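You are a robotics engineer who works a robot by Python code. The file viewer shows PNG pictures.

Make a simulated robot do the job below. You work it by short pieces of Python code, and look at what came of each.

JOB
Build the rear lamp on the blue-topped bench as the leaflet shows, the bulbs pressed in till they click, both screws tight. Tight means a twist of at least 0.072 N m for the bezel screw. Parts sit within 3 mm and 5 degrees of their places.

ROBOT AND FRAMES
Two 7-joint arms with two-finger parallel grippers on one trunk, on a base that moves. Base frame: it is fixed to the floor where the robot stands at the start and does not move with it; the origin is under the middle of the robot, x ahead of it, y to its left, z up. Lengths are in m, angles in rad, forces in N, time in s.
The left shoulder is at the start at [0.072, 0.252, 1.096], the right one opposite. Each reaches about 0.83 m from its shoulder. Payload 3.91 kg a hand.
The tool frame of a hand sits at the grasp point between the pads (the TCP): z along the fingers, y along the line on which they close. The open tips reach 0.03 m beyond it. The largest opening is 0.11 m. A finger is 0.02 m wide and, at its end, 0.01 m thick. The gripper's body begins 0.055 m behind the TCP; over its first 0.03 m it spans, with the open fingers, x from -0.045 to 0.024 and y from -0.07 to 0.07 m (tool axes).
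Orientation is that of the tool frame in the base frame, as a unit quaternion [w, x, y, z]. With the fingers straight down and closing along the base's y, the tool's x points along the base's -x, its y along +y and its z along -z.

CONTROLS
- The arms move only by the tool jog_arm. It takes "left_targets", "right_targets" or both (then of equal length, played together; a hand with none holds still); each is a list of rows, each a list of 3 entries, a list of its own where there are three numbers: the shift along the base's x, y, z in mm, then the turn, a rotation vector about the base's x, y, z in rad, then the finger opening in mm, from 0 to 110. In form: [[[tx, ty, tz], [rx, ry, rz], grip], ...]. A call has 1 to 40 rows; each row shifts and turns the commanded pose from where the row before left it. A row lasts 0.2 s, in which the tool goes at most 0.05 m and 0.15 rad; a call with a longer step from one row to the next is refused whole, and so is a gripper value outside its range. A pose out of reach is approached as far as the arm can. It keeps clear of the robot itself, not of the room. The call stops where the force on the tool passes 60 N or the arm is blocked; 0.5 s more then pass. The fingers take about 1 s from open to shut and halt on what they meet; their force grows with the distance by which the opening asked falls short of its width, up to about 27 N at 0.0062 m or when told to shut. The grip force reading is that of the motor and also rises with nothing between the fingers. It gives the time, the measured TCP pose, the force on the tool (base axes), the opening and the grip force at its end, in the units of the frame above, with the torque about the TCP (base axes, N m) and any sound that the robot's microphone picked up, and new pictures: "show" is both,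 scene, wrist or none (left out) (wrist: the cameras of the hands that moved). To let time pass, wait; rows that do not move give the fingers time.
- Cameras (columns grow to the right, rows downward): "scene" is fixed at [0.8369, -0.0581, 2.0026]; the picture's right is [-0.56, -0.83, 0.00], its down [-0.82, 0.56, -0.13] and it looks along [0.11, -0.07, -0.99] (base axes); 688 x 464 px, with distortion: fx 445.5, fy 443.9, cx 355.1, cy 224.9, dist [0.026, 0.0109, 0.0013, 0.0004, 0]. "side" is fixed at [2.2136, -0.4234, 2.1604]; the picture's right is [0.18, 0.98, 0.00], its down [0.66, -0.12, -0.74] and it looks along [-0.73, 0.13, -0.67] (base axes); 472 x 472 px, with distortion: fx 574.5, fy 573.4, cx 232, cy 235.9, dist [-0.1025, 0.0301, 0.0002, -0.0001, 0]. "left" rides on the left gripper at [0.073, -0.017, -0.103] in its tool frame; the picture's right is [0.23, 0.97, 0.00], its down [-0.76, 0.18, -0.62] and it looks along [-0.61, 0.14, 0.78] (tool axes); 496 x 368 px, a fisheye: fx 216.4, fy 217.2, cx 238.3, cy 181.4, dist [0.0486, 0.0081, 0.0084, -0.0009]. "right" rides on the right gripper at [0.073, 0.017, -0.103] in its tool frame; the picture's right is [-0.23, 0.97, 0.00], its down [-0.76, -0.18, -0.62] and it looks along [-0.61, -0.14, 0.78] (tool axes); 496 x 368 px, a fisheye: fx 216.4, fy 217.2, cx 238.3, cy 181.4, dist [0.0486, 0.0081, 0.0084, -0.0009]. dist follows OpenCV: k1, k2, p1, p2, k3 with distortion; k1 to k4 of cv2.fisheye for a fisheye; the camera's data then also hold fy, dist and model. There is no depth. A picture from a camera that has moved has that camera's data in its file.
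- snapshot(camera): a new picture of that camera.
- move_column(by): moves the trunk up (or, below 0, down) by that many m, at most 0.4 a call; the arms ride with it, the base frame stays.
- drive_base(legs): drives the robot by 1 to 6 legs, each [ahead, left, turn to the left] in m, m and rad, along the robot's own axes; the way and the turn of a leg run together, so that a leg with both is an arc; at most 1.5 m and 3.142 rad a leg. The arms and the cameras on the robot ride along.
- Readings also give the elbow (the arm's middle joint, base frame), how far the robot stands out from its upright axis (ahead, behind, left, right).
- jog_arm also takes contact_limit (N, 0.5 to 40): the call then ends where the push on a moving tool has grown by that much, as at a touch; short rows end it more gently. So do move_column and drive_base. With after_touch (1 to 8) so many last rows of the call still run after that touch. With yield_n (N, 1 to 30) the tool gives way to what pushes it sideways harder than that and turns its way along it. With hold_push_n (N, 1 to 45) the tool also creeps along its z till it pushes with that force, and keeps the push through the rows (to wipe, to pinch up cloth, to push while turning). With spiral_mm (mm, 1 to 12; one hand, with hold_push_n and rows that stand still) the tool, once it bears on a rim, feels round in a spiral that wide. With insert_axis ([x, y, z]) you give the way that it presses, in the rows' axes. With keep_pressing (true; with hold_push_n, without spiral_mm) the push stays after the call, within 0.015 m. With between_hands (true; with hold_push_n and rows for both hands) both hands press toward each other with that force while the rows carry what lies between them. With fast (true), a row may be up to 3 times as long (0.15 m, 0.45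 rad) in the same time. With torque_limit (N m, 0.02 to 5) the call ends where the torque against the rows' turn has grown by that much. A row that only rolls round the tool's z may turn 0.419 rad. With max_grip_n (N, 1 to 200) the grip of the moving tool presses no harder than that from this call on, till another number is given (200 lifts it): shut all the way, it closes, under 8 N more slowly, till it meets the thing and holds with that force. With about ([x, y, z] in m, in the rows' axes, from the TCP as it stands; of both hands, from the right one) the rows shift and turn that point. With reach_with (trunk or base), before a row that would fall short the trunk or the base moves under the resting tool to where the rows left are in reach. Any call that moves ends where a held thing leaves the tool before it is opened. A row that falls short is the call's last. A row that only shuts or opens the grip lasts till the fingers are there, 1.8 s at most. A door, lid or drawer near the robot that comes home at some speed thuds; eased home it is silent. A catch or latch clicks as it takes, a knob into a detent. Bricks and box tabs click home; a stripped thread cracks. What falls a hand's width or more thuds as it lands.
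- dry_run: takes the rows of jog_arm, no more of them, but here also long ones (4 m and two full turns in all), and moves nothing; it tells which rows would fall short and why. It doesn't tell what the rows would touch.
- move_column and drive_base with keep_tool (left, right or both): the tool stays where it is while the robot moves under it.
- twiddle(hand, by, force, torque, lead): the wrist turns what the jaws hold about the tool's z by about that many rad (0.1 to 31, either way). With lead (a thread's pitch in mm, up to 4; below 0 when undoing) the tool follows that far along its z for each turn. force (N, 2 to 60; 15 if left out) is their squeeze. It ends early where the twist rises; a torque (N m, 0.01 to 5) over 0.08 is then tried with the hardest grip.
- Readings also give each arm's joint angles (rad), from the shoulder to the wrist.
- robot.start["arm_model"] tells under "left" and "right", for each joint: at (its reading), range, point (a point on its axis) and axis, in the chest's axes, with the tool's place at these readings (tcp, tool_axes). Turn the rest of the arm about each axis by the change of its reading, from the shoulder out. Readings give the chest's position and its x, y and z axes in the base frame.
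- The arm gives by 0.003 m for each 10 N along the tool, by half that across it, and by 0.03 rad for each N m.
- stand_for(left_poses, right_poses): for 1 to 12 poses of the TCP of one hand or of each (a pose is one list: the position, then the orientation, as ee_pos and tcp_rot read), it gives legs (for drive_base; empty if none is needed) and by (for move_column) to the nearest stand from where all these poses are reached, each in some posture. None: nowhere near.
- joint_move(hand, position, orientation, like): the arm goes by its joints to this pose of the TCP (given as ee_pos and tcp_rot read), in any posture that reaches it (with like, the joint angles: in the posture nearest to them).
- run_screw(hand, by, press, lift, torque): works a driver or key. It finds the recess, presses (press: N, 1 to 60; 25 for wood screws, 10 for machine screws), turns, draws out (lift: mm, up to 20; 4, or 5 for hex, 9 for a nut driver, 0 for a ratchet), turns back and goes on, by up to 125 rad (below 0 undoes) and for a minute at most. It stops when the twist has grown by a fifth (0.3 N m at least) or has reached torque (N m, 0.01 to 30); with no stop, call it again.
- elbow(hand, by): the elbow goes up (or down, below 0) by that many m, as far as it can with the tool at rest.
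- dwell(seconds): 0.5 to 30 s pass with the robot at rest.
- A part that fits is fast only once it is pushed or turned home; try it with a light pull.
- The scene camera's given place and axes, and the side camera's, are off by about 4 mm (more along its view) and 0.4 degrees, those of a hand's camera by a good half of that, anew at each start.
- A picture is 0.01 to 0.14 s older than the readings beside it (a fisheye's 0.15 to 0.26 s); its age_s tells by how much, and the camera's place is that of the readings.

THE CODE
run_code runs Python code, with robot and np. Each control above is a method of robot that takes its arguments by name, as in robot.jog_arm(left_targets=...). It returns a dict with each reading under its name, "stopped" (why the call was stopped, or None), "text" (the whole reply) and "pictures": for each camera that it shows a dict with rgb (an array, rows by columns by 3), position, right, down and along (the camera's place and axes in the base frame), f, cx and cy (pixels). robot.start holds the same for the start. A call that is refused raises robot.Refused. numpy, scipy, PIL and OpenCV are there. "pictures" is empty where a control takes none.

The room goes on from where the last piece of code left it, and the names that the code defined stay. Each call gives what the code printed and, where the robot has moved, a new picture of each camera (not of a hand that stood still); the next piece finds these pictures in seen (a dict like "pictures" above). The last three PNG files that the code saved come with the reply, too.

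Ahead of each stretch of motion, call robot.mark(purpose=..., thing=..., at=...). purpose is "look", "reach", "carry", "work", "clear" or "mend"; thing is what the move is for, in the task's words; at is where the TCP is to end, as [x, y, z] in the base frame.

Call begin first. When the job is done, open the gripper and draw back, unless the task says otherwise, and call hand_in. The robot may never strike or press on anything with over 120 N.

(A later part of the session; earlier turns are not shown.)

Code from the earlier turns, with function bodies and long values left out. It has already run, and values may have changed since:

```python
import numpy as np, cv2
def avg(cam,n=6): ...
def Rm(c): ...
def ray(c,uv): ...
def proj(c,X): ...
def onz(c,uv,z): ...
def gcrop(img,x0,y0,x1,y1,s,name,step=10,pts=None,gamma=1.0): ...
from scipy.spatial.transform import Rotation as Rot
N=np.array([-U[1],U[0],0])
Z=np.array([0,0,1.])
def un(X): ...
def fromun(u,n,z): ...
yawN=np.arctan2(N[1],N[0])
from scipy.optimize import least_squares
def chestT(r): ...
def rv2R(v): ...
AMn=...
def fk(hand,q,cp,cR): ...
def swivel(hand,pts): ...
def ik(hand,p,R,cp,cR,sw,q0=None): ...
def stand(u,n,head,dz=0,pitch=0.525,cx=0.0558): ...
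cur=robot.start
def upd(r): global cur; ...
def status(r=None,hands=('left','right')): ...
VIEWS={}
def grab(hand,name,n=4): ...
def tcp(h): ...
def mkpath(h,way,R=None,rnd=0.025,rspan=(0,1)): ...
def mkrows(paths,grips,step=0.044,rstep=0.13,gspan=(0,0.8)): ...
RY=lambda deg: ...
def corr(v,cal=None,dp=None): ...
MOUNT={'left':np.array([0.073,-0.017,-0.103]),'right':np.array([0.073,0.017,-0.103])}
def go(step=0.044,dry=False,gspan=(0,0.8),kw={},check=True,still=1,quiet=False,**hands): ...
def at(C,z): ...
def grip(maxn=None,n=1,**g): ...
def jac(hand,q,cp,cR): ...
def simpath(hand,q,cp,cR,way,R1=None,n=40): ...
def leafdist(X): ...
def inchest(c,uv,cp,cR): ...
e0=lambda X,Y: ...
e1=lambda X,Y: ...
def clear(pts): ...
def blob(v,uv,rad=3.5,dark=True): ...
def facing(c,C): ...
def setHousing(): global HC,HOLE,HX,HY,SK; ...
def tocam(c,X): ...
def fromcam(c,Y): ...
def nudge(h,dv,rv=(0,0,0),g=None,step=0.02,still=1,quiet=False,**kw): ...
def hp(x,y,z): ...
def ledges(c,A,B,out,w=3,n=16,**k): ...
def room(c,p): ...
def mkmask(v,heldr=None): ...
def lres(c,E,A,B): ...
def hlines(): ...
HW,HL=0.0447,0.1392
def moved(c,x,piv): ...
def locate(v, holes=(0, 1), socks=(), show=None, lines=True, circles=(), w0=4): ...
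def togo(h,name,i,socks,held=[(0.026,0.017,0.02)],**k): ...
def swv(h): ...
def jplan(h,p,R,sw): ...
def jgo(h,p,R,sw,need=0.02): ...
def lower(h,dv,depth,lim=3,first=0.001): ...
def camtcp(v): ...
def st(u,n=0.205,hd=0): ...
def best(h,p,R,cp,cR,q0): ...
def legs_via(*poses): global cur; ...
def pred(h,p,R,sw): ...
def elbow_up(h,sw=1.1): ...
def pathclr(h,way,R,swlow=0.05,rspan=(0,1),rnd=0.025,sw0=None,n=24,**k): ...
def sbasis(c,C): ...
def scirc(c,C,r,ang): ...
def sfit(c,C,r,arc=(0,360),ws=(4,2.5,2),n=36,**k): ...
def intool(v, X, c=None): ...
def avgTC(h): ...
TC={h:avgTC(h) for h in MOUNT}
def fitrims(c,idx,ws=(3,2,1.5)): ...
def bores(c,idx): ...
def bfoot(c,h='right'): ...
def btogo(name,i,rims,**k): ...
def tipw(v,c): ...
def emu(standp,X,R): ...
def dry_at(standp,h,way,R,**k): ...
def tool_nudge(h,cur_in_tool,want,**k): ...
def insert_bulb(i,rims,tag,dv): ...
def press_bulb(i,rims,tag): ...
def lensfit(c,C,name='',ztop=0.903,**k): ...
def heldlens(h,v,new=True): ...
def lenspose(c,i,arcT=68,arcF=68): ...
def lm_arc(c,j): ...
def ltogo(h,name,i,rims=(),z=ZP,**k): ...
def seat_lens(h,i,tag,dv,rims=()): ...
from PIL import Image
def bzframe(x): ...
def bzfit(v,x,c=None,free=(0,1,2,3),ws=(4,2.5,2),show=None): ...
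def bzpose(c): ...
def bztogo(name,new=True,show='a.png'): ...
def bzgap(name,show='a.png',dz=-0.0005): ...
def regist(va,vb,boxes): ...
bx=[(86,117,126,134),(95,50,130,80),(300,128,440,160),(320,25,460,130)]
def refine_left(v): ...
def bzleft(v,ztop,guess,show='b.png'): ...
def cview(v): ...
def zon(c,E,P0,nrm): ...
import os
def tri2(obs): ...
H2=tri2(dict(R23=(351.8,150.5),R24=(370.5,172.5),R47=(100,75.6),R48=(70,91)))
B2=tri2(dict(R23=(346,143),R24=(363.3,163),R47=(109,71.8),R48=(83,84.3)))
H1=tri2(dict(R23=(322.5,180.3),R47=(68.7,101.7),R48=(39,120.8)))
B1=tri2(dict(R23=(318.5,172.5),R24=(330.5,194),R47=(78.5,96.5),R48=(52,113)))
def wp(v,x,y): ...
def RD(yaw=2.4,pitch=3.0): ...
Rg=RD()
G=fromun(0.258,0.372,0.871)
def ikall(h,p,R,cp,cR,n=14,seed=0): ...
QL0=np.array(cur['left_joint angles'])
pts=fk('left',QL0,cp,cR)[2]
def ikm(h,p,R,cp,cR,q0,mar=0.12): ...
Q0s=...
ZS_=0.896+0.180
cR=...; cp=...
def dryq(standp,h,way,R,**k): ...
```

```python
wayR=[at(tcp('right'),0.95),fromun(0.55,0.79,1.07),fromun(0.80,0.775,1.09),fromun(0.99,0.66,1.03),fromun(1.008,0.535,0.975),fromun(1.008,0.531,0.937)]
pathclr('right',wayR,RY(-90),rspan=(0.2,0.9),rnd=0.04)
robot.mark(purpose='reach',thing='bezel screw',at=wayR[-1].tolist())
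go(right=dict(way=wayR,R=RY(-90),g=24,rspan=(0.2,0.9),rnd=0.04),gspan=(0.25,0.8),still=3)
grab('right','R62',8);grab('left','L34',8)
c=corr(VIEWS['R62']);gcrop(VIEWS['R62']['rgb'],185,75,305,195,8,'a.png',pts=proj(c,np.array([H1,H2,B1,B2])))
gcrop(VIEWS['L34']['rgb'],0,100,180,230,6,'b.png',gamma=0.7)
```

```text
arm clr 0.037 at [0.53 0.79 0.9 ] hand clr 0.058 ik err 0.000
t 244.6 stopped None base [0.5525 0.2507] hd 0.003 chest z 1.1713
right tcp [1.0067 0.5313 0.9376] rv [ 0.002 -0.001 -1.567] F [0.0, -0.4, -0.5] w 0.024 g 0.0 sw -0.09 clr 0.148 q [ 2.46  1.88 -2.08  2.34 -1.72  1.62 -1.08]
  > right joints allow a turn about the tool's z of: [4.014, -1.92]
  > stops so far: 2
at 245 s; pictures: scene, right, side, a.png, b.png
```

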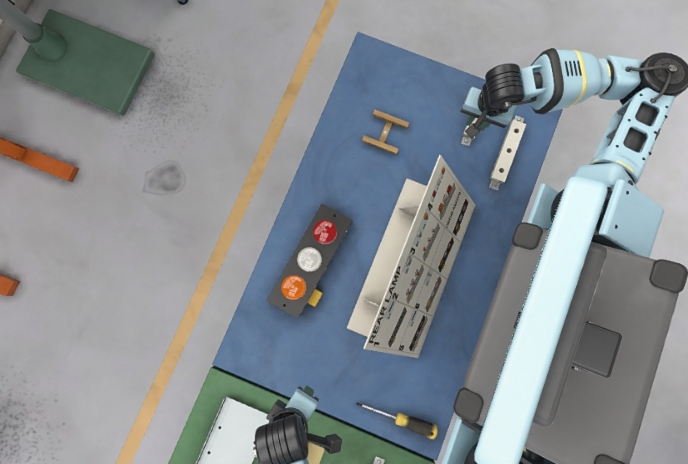

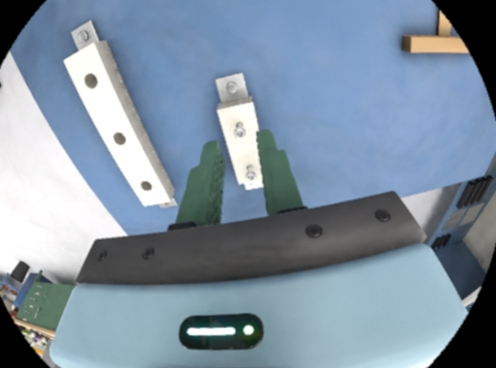

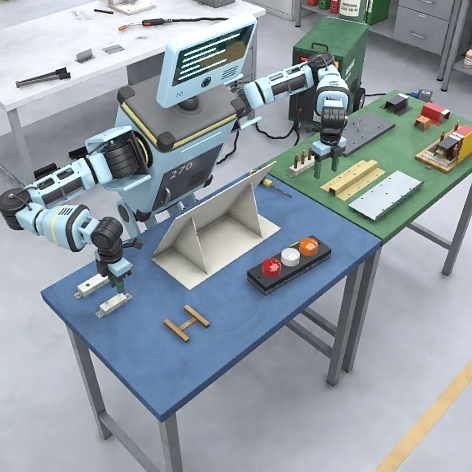

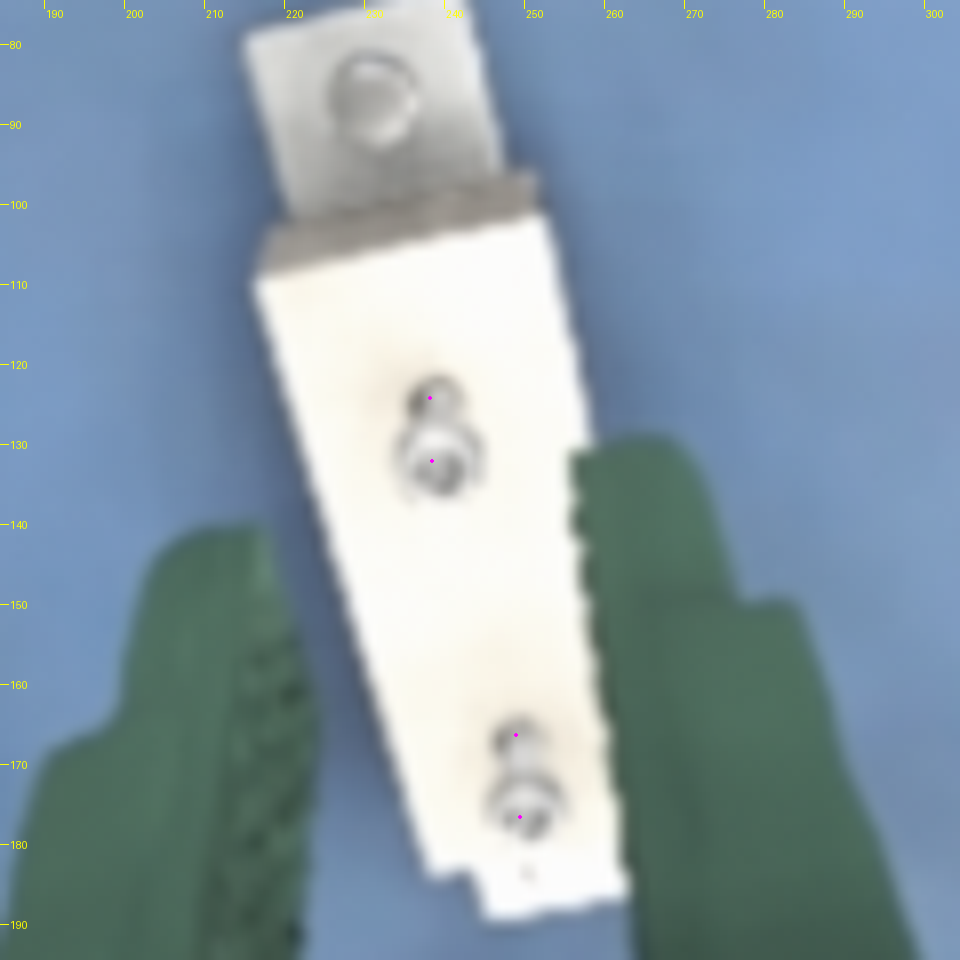

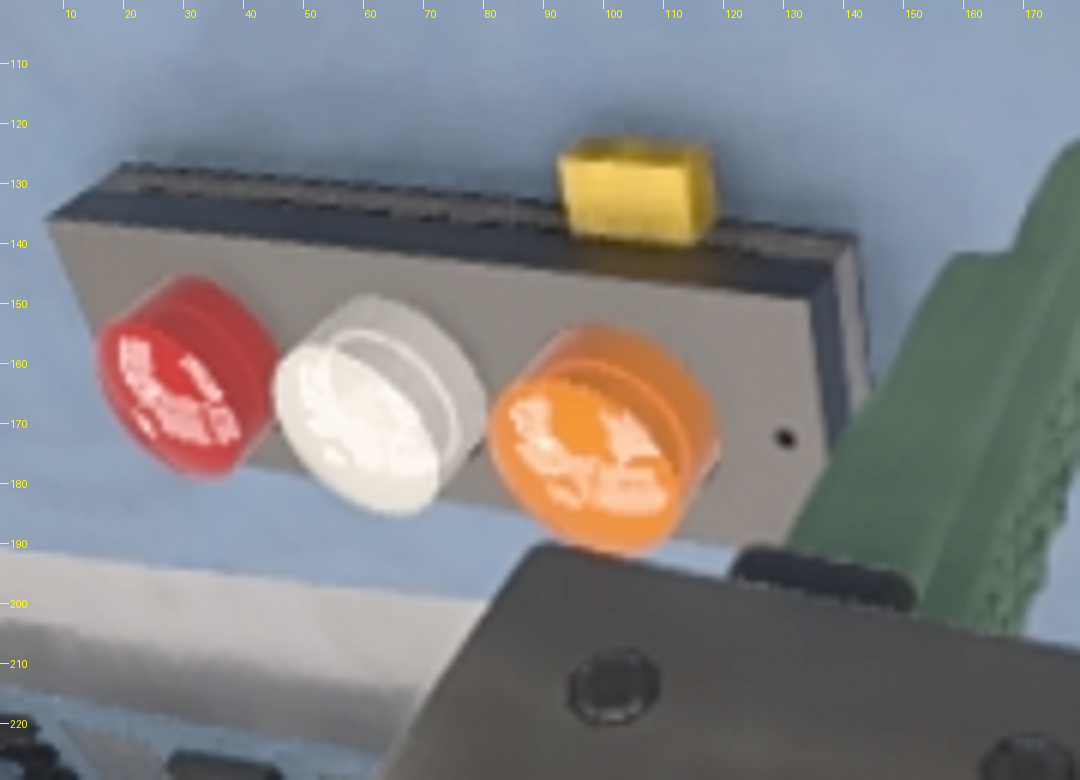

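```python
H2=tri2(dict(R23=(351.8,150.5),R24=(370.5,172.5),R47=(100,75.6),R48=(70,91),R62=(239.3,133.3)))
c=corr(VIEWS['R62']);X=onz(c,[239.3,133.3],0.885);Bq=onz(c,[238.8,124.7],0.870);print(intool('R62',X),intool('R62',Bq),un(camtcp('R62')))
robot.mark(purpose='reach',thing='bezel screw',at=at(X,0.9077).tolist())
tool_nudge('right',intool('R62',X),[0.0005,0.0008,0.0227],g=20,still=3)
grab('right','R63',8);c=corr(VIEWS['R63'])
def toolpt(v,p):
    V=VIEWS[v];h=V['hand'];return V['position']+Rm(V).T@(TC[h].T@(np.array(p)-MOUNT[h]))
print(intool('R63',toolpt('R63',[0.0005,0.0008,0.0227])))
gcrop(VIEWS['R63']['rgb'],200,105,280,185,12,'a.png',pts=proj(c,np.array([toolpt('R63',[0.0005,0.0008,z]) for z in(0.0227,0.0377)]+[toolpt('R63',[0.0005+x,0.0008+y,0.0287]) for x in(-.01,.01) for y in(-.01,.01)])))
```

```text
[1.0086 0.5309 0.885 ] [ 0.6  1.9 -1.3  1.6  2.1 -0.7 -0.8 -0.6 -0.6 -0.9]
[-0.0005  0.0007  0.0518] [0.0003 0.0006 0.0668] [1.009  0.5302 0.9368]
t 245.7 stopped None base [0.5525 0.2507] hd 0.003 chest z 1.1713
right tcp [1.009  0.5305 0.9074] rv [ 0.002 -0.001 -1.567] F [-0.4, 1.0, -0.1] w 0.0204 g 0.1 sw -0.02 clr 0.144 q [ 2.41  1.87 -2.14  2.32 -1.78  1.52 -1.08]
  > right joints allow a turn about the tool's z of: [4.014, -1.92]
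  > stops so far: 2
[0.0005 0.0008 0.0227]
at 246 s; pictures: scene, right, side, a.png
```

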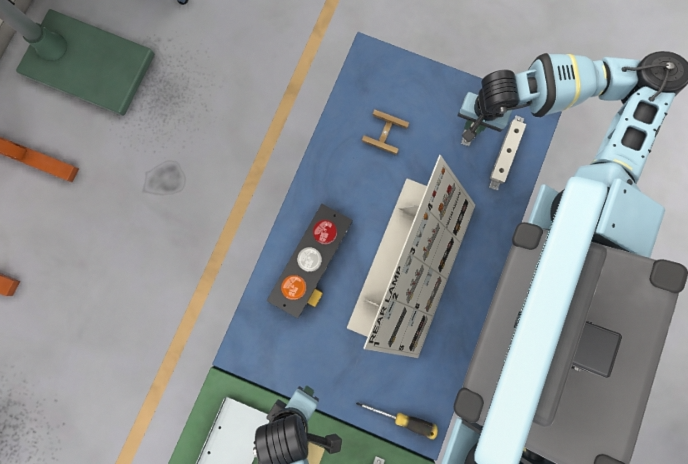

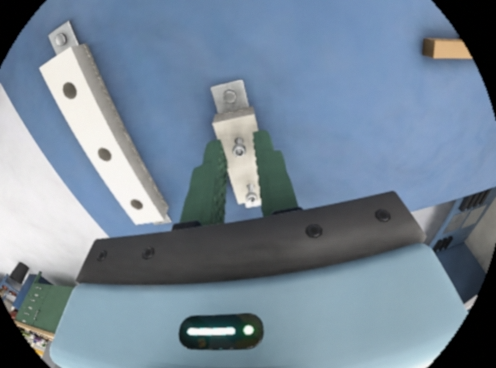

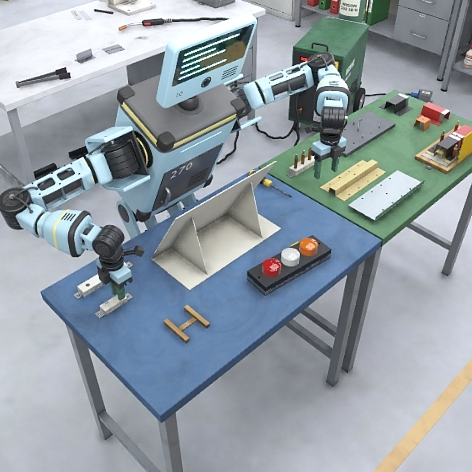

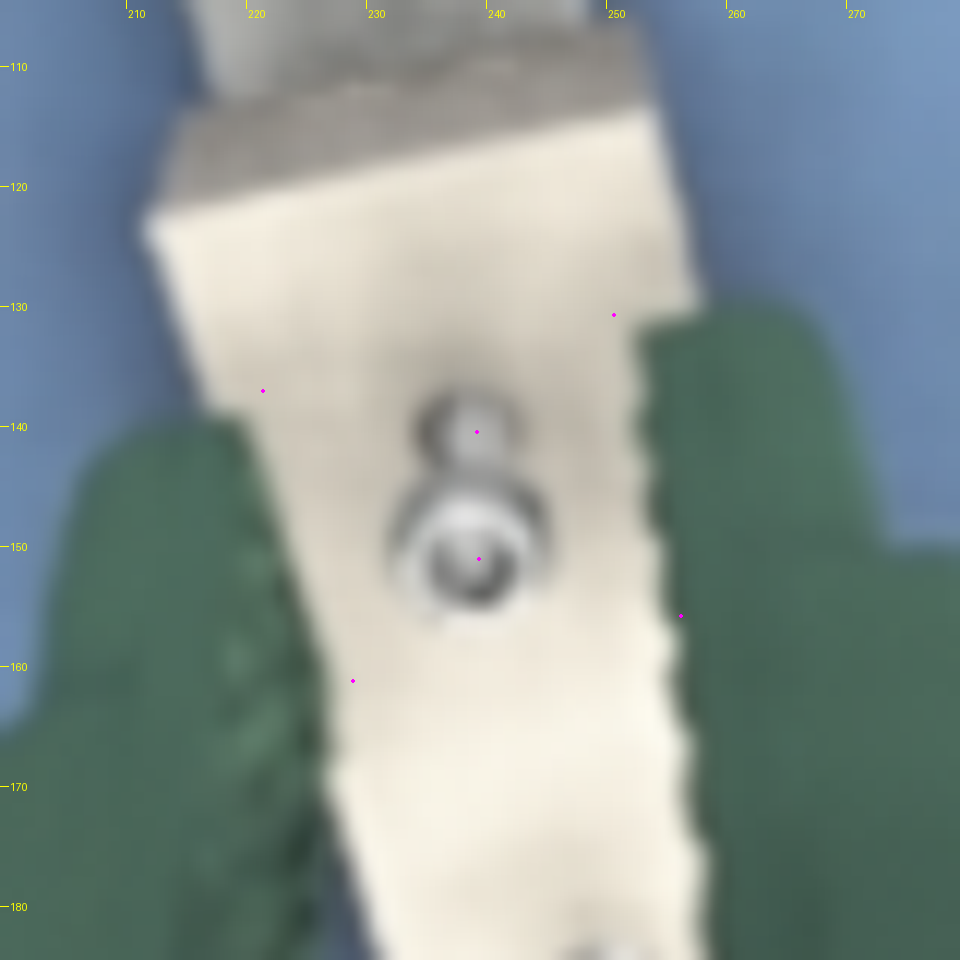

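```python
grip(maxn=18,n=2,right=0)
grab('right','R64',8)
gcrop(VIEWS['R64']['rgb'],205,110,275,180,10,'a.png')
```

```text
t 246.9 stopped None base [0.5525 0.2507] hd 0.003 chest z 1.1713
right tcp [1.009  0.5305 0.9075] rv [ 0.002 -0.001 -1.567] F [0.7, 0.4, 0.3] w 0.0082 g 16.8 sw -0.02 clr 0.144 q [ 2.41  1.87 -2.14  2.32 -1.78  1.52 -1.08]
  > right joints allow a turn about the tool's z of: [4.014, -1.92]
  > stops so far: 2
at 247 s; pictures: scene, right, side, a.png
```

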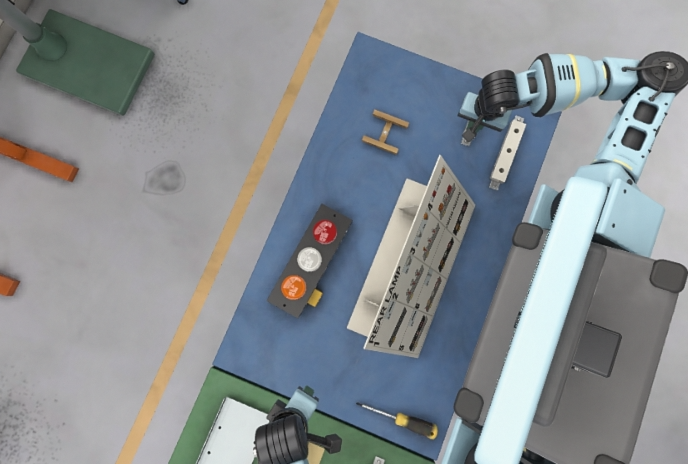

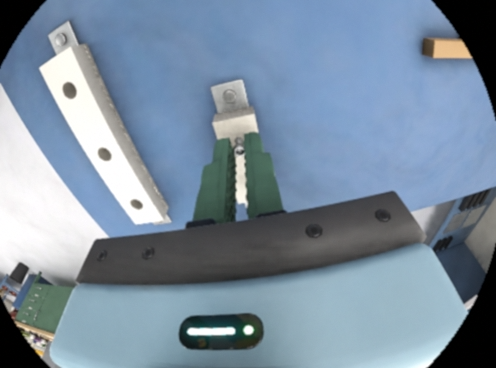

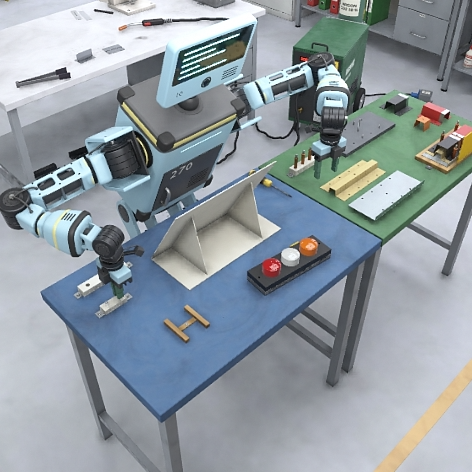

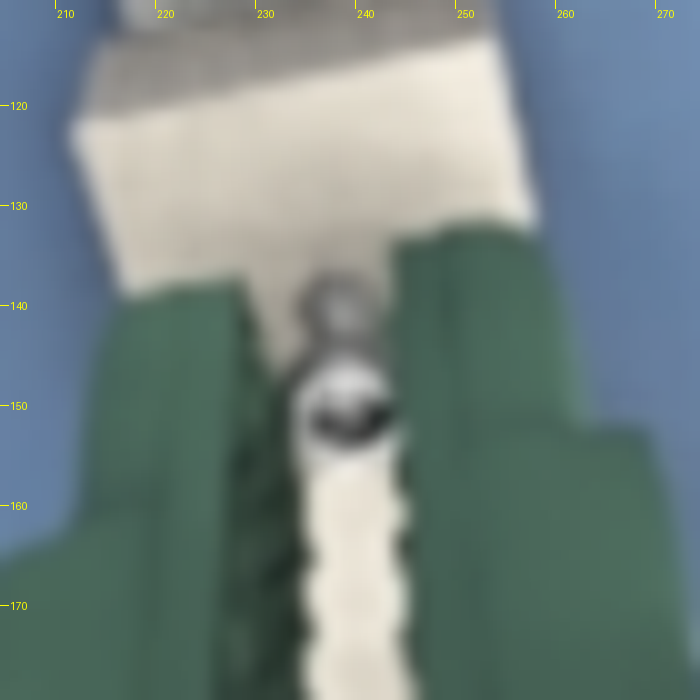

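```python
for z in (0.96,0.92):
    print(z,[np.round(pred('right',at(HOLE[1],z),RY(-96.7),sw),3) for sw in (0.0,0.2,0.4,0.6,0.8,1.0)])
wayR=[at(tcp('right'),1.0),fromun(0.98,0.67,1.04),fromun(0.80,0.775,1.06),at(HOLE[1],1.04)]
m=pathclr('right',wayR,RY(-96.7),rspan=(0.2,0.9),rnd=0.04,swlow=-0.02)
if m>0.02:
    robot.mark(purpose='carry',thing='bezel screw',at=at(HOLE[1],0.955).tolist())
    go(right=dict(way=wayR,R=RY(-96.7),rspan=(0.2,0.9),rnd=0.04),still=1)
```

```text
0.96 [array([0.023, 1.156, 0.   , 0.   ]), array([0.036, 1.197, 0.2  , 0.   ]), array([0.05 , 1.237, 0.4  , 0.   ]), array([0.062, 1.273, 0.6  , 0.   ]), array([0.072, 1.304, 0.8  , 0.   ]), array([0.078, 1.33 , 1.   , 0.   ])]
0.92 [array([0.016, 1.135, 0.   , 0.   ]), array([0.023, 1.175, 0.2  , 0.   ]), array([0.034, 1.214, 0.4  , 0.   ]), array([0.044, 1.25 , 0.6  , 0.   ]), array([0.054, 1.281, 0.8  , 0.   ]), array([0.059, 1.307, 1.   , 0.   ])]
arm clr 0.047 at [0.66 0.78 1.04] hand clr 0.057 ik err 0.000
t 250.7 stopped None base [0.5525 0.2507] hd 0.003 chest z 1.1756
right tcp [0.6547 0.7769 1.0406] rv [ 0.005  0.001 -1.691] F [-0.1, 0.1, 0.1] w 0.0082 g 17.1 sw 0.34 clr 0.088 q [ 2.33  0.41 -1.88  1.55 -1.25  1.42 -0.38]
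  > right joints allow a turn about the tool's z of: [3.665, -2.618]
  > stops so far: 2
at 251 s; pictures: scene, right, side
```

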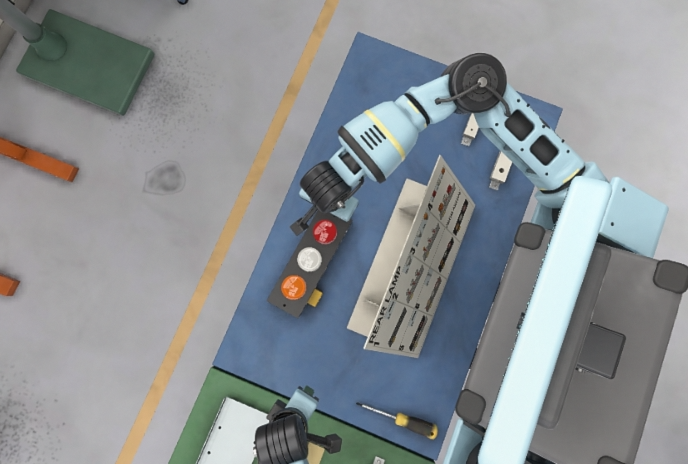

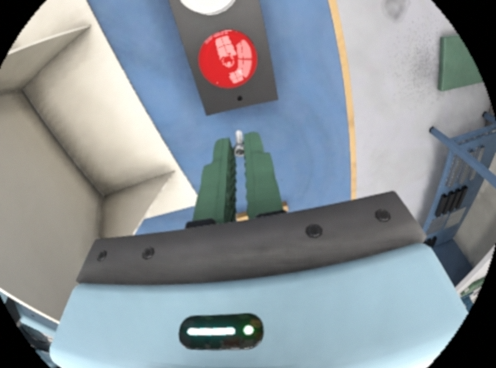

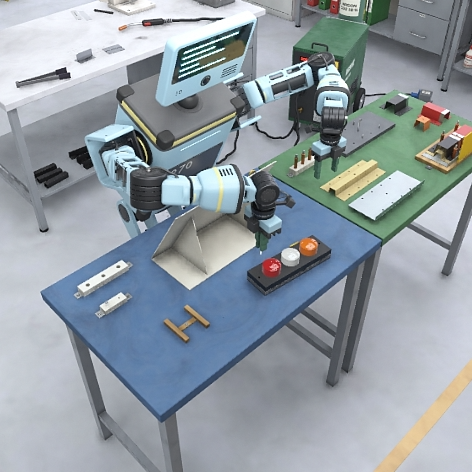

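```python
grab('right','R65',16);c=corr(VIEWS['R65'])
gcrop(VIEWS['R65']['rgb'],222,88,258,160,14,'a.png',step=5,pts=proj(c,np.array([toolpt('R65',[0.0005,0.0008,z]) for z in(0.0227,0.0377,0.0427,0.0477,0.0527)]+[at(HOLE[1],0.8915)])))
D=avg('side',24);VIEWS['D3']=dict(D,hand='side');cd=corr(VIEWS['D3']);p=proj(cd,toolpt('R65',[0,0,0.04]));print(p)
gcrop(D['rgb'],int(p[0])-15,int(p[1])-18,int(p[0])+15,int(p[1])+14,24,'b.png',step=5,pts=proj(cd,np.array([toolpt('R65',[0.0005,0.0008,z]) for z in(0.0287,0.0387,0.0487,0.0587)])))
```

```text
[260.5136 251.5893]
at 251 s; pictures: a.png, b.png
```

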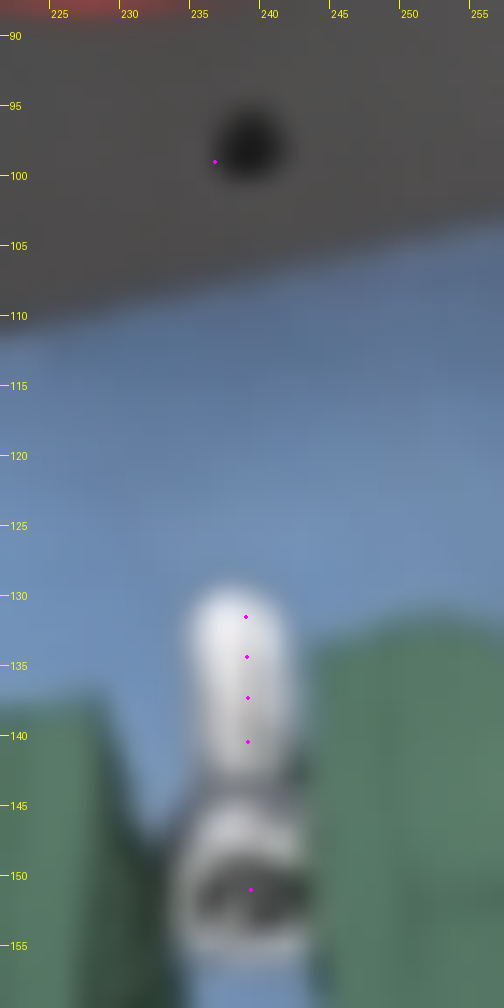

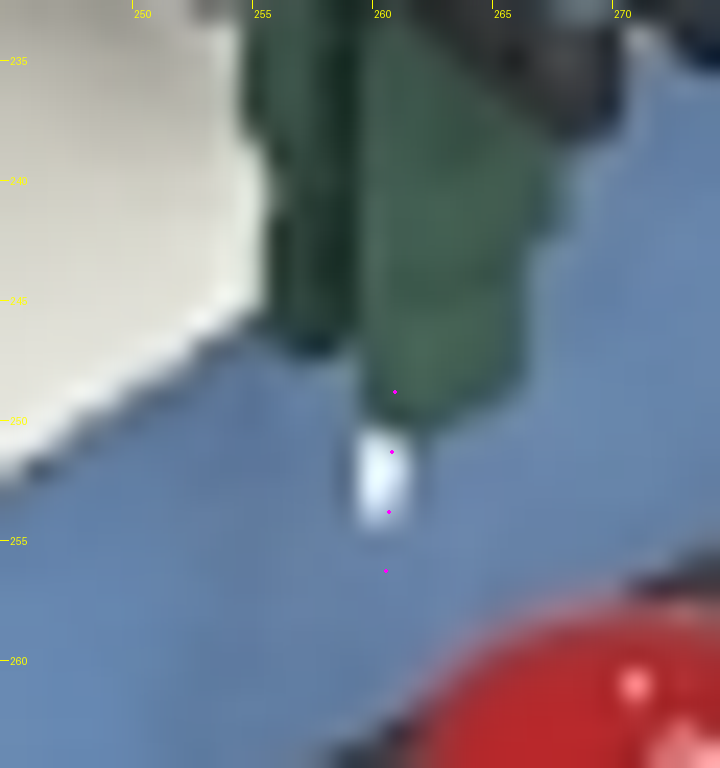

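```python
ZBZ=0.8915
def settip(v,uv,tz=0.051):
    c=corr(VIEWS[v]);d=ray(c,uv);a=intool(v,c['position']);b=intool(v,c['position']+d*0.1);t=(tz-a[2])/(b[2]-a[2]);P=a+t*(b-a);print('tip in tool',P);return P
TIP=settip('R65',[238.2,132.3])
def holego(name,j,guess=None,new=True,rad=4.5,show='a.png'):
    if new: grab('right',name,12)
    c=corr(VIEWS[name]);T=toolpt(name,TIP);g=proj(c,HB[j]) if guess is None else guess
    p=blob(name,g,rad);X=onz(c,p,ZBZ);HB[j]=X;dv=X-T;print('hole px',p.round(2),un(X),'to go',(un(dv)*1e3).round(2))
    if show: gcrop(VIEWS[name]['rgb'],218,105,262,160,16,show,step=5,pts=np.r_[[p],proj(c,np.array([T,at(T,ZBZ)]))],gamma=0.7)
    return dv
HB=[at(HOLE[0],ZBZ),at(HOLE[1],ZBZ)]
dv=holego('R65',1,guess=[239.3,98],new=False,show=None)
nudge('right',dv+[0,0,0.009],step=0.03,still=3)
dv=holego('R66',1)
```

```text
tip in tool [0.0009 0.0002 0.051 ]
hole px [239.29  98.03] [0.6557 0.7788 0.8915] to go [  2.19   1.1  -96.72]
t 252.2 stopped None base [0.5525 0.2507] hd 0.003 chest z 1.1756
right tcp [0.6573 0.7781 0.9518] rv [ 0.005  0.001 -1.687] F [0.0, 0.3, -0.4] w 0.0082 g 16.8 sw 0.34 clr 0.044 q [ 2.19  0.41 -1.94  1.57 -1.37  1.29 -0.35]
  > right joints allow a turn about the tool's z of: [3.491, -2.618]
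  > stops so far: 2
hole px [237.99 124.62] [0.6547 0.7783 0.8915] to go [-2.37  0.73 -9.17]
at 252 s; pictures: scene, right, side, a.png
```

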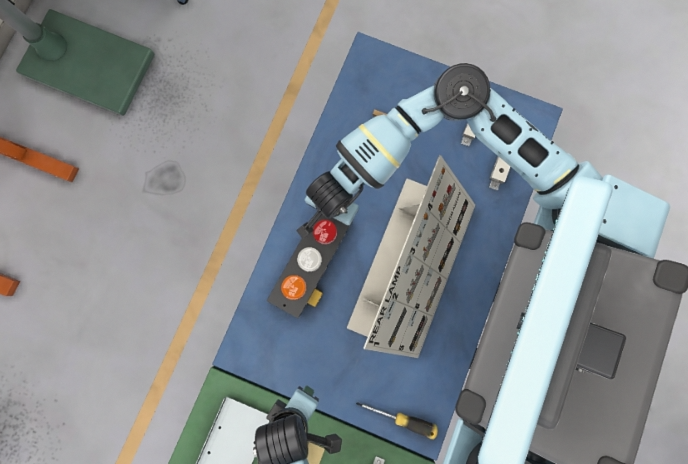

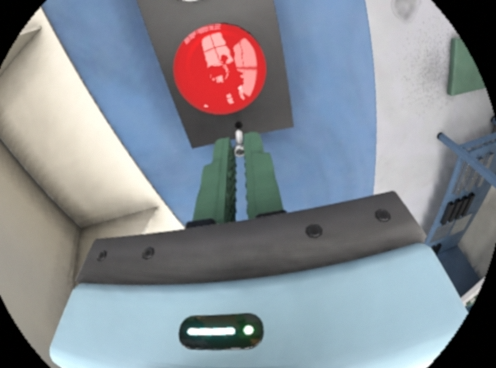

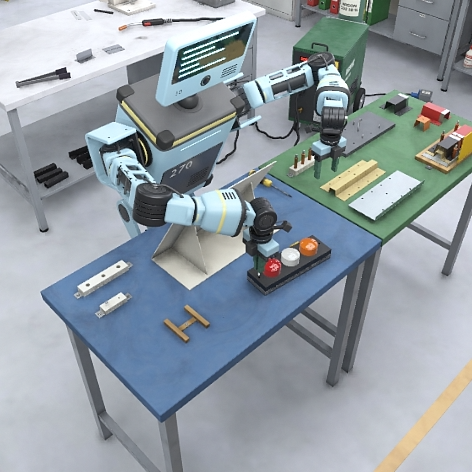

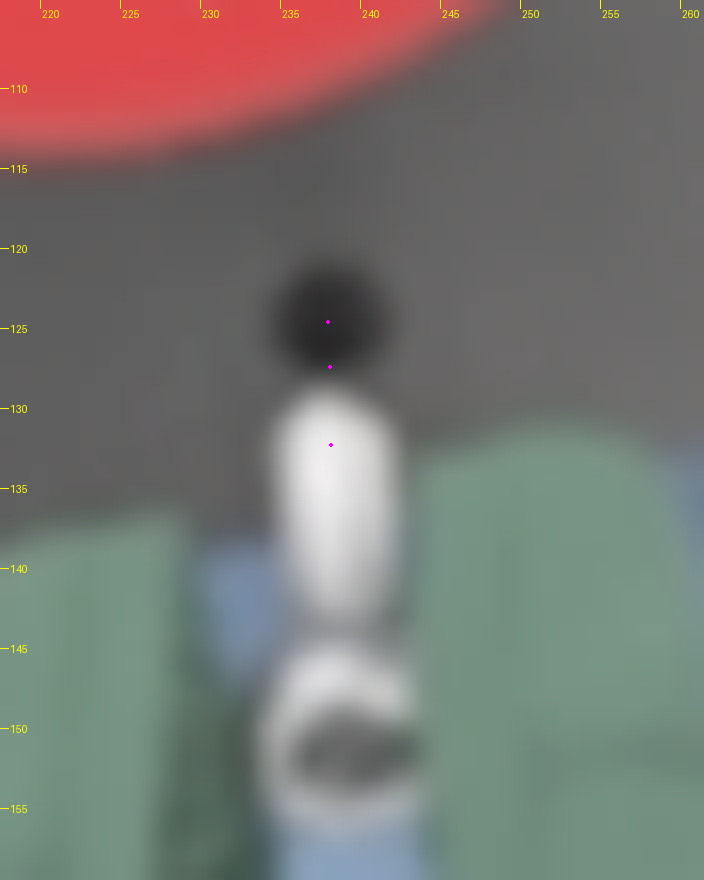

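```python
def bzheight(name,j):
    mkmask(name);c=corr(VIEWS[name]);z=ZBZ;sg=1 if j else -1;off=at(HB[j],0)-at(HOLE[j],0)
    Es=[ledges(c,hp(sg*0.06,s*HW,ZBZ)+off,hp(sg*0.135,s*HW,ZBZ)+off,s*HY,3,30,mode='in') for s in(1,-1)]
    def f(p):
        return np.concatenate([((onz(c,E,p[0])-HC)@HY-s*0.0446-p[1]-p[2]*((onz(c,E,p[0])-HC)@HX))*1e3 for E,s in zip(Es,(1,-1))])
    r=least_squares(f,[ZBZ,0,0],loss='soft_l1',f_scale=0.2,x_scale=1e-3);print('bezel top as seen',r.x[0].round(4),'res',np.median(np.abs(r.fun)).round(2),[len(E) for E in Es]);return r.x[0]
bzheight('R65',1);bzheight('R66',1)
nudge('right',np.array([dv[0],dv[1],0])*0.8+[0,0,-0.004],still=3)
dv=holego('R67',1,rad=4);bzheight('R67',1)
```

```text
bezel top as seen 0.8911 res 0.12 [30, 30]
bezel top as seen 0.8897 res 0.07 [30, 30]
t 253.1 stopped None base [0.5525 0.2507] hd 0.003 chest z 1.1756
right tcp [0.6561 0.7775 0.9475] rv [ 0.005  0.001 -1.687] F [-1.0, 0.2, -0.4] w 0.0082 g 17.3 sw 0.34 clr 0.042 q [ 2.18  0.4  -1.95  1.57 -1.38  1.28 -0.35]
  > right joints allow a turn about the tool's z of: [3.491, -2.618]
  > stops so far: 2
hole px [237.61 127.36] [0.6535 0.7782 0.8915] to go [-1.84  0.2  -5.3 ]
bezel top as seen 0.8901 res 0.07 [30, 30]
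at 253 s; pictures: scene, right, side, a.png
```

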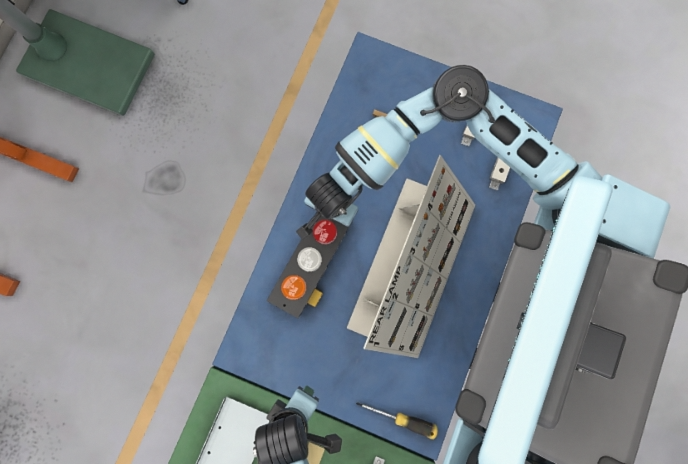

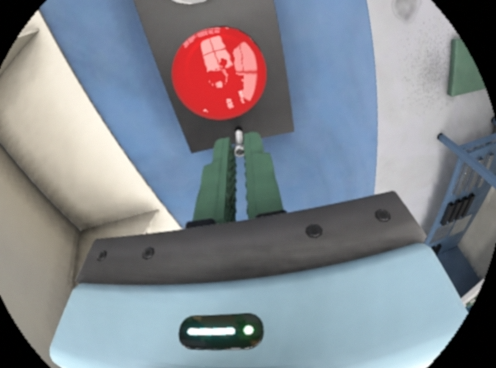

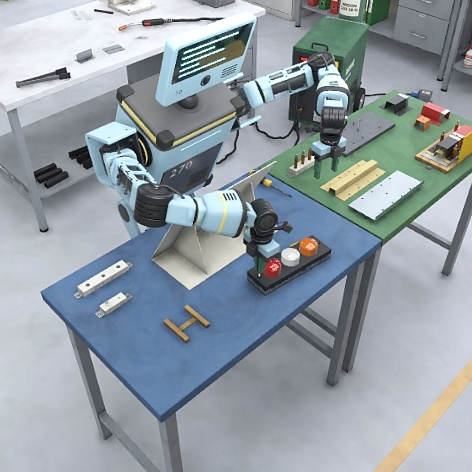

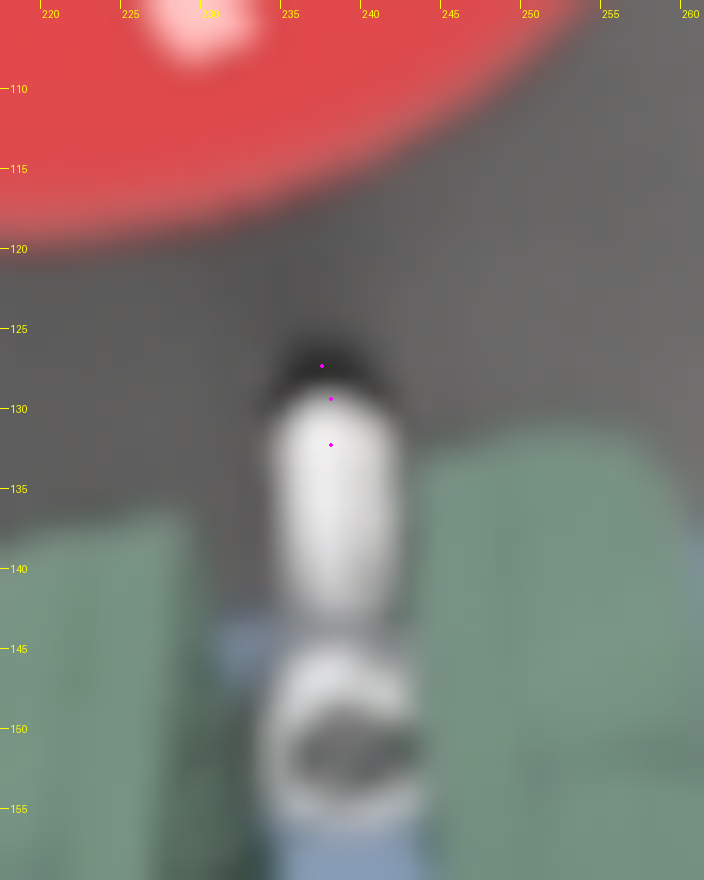

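```python
c=corr(VIEWS['R67']);T=toolpt('R67',TIP);X=onz(c,[237.7,129.2],0.8903);dv=X-T;print(un(dv)*1e3)
rows=[[[dv[0]*700,dv[1]*700,-2],[0,0,0],0]]+[[[0,0,-2],[0,0,0],0]]*4+[[[0,0,-3.5],[0,0,0],0]]*4+[[[0,0,0],[0,0,0],0]]*2
upd(robot.jog_arm(right_targets=rows,contact_limit=4));status(hands=('right',))
if cur['stopped']: upd(robot.dwell(seconds=0.5));status(hands=('right',))
grab('right','R68',12);gcrop(VIEWS['R68']['rgb'],218,105,262,170,14,'a.png',step=5,gamma=0.7)
```

```text
[ 0.2193 -0.4727 -6.4968]
t 255.5 stopped None base [0.5525 0.2507] hd 0.003 chest z 1.1756
right tcp [0.6551 0.7778 0.925 ] rv [ 0.005  0.001 -1.687] F [-0.1, -0.4, -0.7] w 0.0082 g 17.8 sw 0.34 clr 0.033 q [ 2.15  0.4  -1.96  1.56 -1.41  1.25 -0.34]
  > right joints allow a turn about the tool's z of: [3.491, -2.618]
  > stops so far: 2
at 256 s; pictures: scene, right, side, a.png
```

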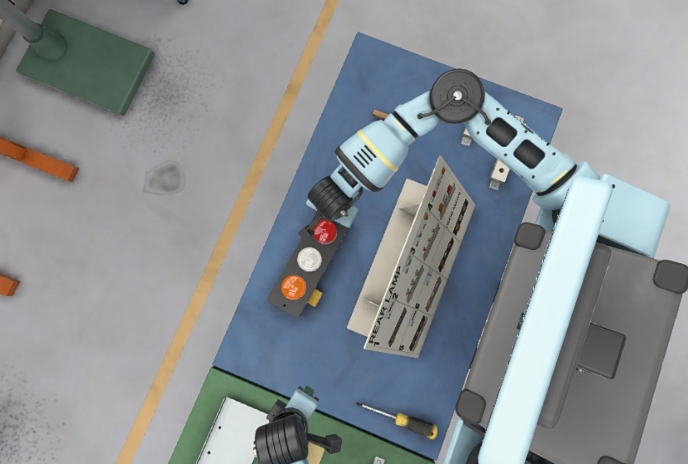

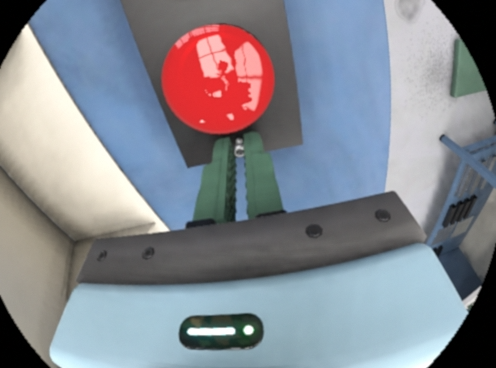

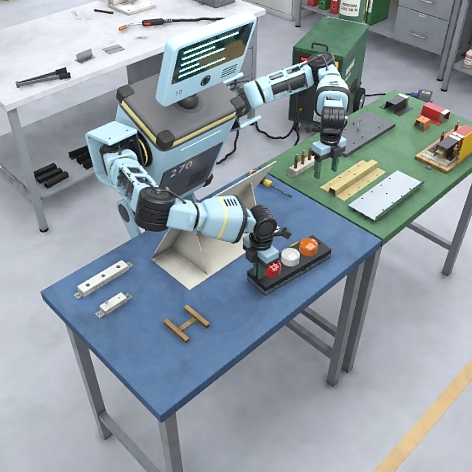

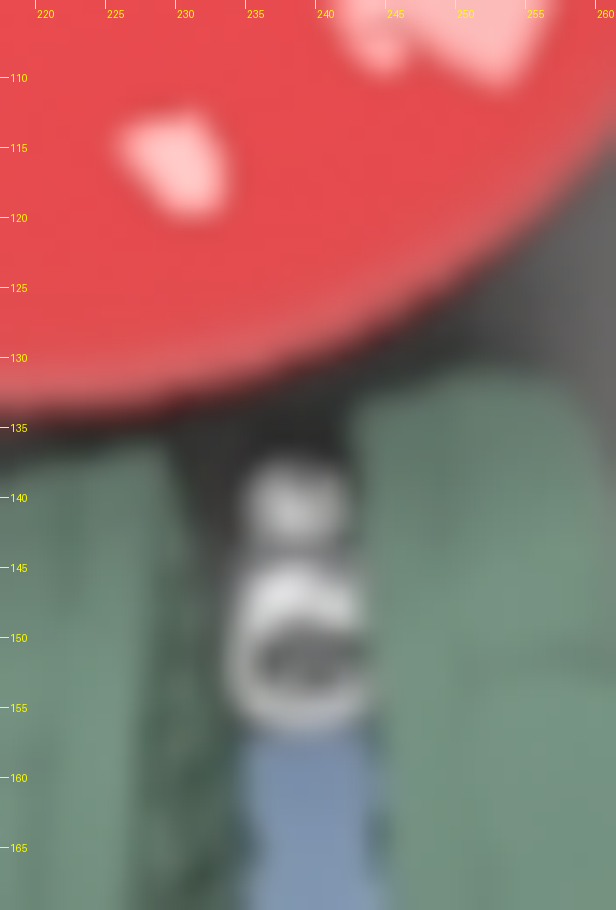

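```python
rows=[[[0,0,-1.4],[0,0,0],0]]*3+[[[0,0,0],[0,0,0],0]]*2
upd(robot.jog_arm(right_targets=rows,contact_limit=4));status(hands=('right',))
grab('right','R69',12)
robot.mark(purpose='clear',thing='bezel screw',at=tcp('right').tolist())
grip(n=2,right=17)
grab('right','R70',12)
ims=[]
for v in('R69','R70'):
    gcrop(VIEWS[v]['rgb'],218,115,262,170,14,'t.png',step=5,gamma=0.7);ims.append(np.array(Image.open('t.png')))
os.remove('t.png');Image.fromarray(np.hstack(ims)).save('a.png')
```

```text
t 256.7 stopped None base [0.5525 0.2507] hd 0.003 chest z 1.1756
right tcp [0.6556 0.7763 0.9199] rv [ 0.004 -0.001 -1.687] F [-0.6, -0.3, -1.0] w 0.0082 g 17.2 sw 0.34 clr 0.032 q [ 2.14  0.4  -1.96  1.56 -1.42  1.24 -0.34]
  > right joints allow a turn about the tool's z of: [3.491, -2.618]
  > stops so far: 2
t 257.5 stopped None base [0.5525 0.2507] hd 0.003 chest z 1.1756
right tcp [0.6556 0.7763 0.9199] rv [ 0.004 -0.001 -1.687] F [-0.5, -0.3, 0.3] w 0.0174 g 0.0 sw 0.34 clr 0.032 q [ 2.14  0.4  -1.96  1.56 -1.42  1.24 -0.34]
  > right joints allow a turn about the tool's z of: [3.491, -2.618]
  > stops so far: 2
at 258 s; pictures: scene, right, side, a.png
```

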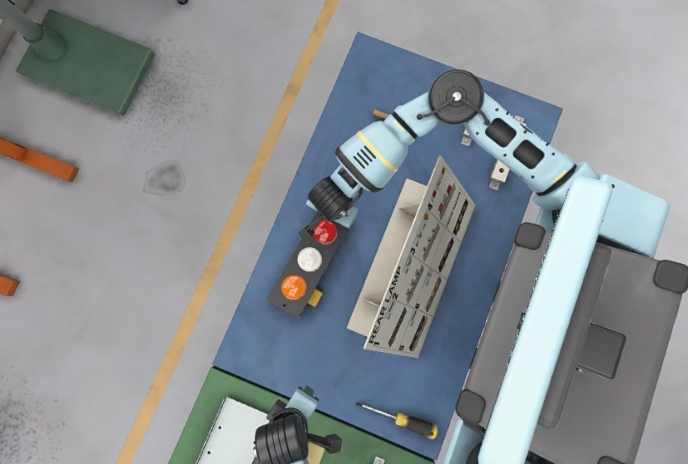

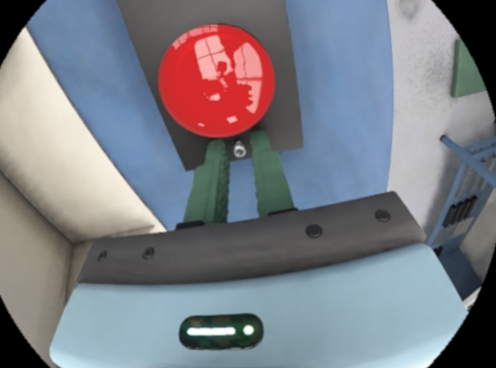

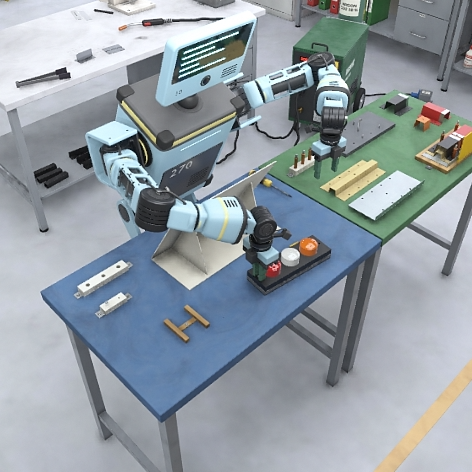

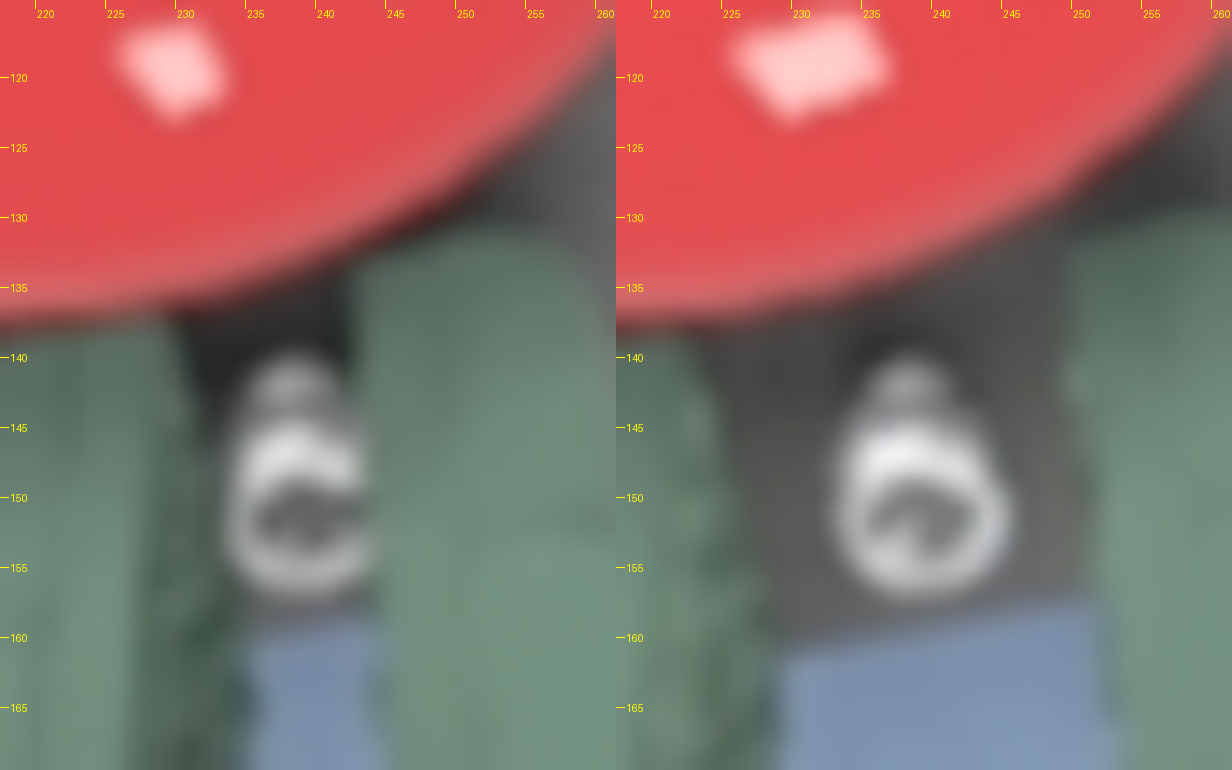

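```python
wayR=[at(tcp('right'),0.99),fromun(0.70,0.78,1.04),fromun(0.84,0.76,1.05),fromun(1.01,0.65,1.01),fromun(1.052,0.535,0.97),fromun(1.0525,0.531,0.935)]
pathclr('right',wayR,RY(-90),rspan=(0.2,0.9),rnd=0.04,swlow=0.0)
robot.mark(purpose='reach',thing='bezel screw',at=wayR[-1].tolist())
go(right=dict(way=wayR,R=RY(-90),g=21,rspan=(0.2,0.9),rnd=0.04),gspan=(0.25,0.8),still=3)
grab('right','R71',8);grab('left','L35',8)
c=corr(VIEWS['R71']);gcrop(VIEWS['R71']['rgb'],200,95,280,175,12,'a.png',pts=proj(c,np.array([H1,B1])))
gcrop(VIEWS['L35']['rgb'],0,100,180,230,6,'b.png',gamma=0.7);print(regist('L27','L35',bx).tolist());bzleft('L35',0.8915,[130,173.5],show='b.png')
```

```text
arm clr 0.031 at [0.66 0.78 0.92] hand clr 0.064 ik err 0.000
t 261.6 stopped None base [0.5525 0.2507] hd 0.003 chest z 1.175
right tcp [1.0527 0.5316 0.9367] rv [-0.001  0.003 -1.574] F [-0.7, -0.3, -0.8] w 0.0202 g 0.0 sw -0.13 clr 0.192 q [ 2.48  1.94 -2.08  2.22 -1.73  1.64 -1.24]
  > right joints allow a turn about the tool's z of: [4.189, -1.745]
  > stops so far: 2
[[-0.09, 0.19, 0.98], [-0.04, 0.24, 1.0], [0.13, 0.29, 1.0], [0.09, 0.21, 1.0]]
hole: bezel minus housing (along, across) mm [-0.01 -0.16] [130.4181 172.8183]
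front top across at near/far hole mm [-0.13 -0.31]
end top along mm 0.12
far end along mm 0.73
at 262 s; pictures: scene, right, side, a.png, b.png
```

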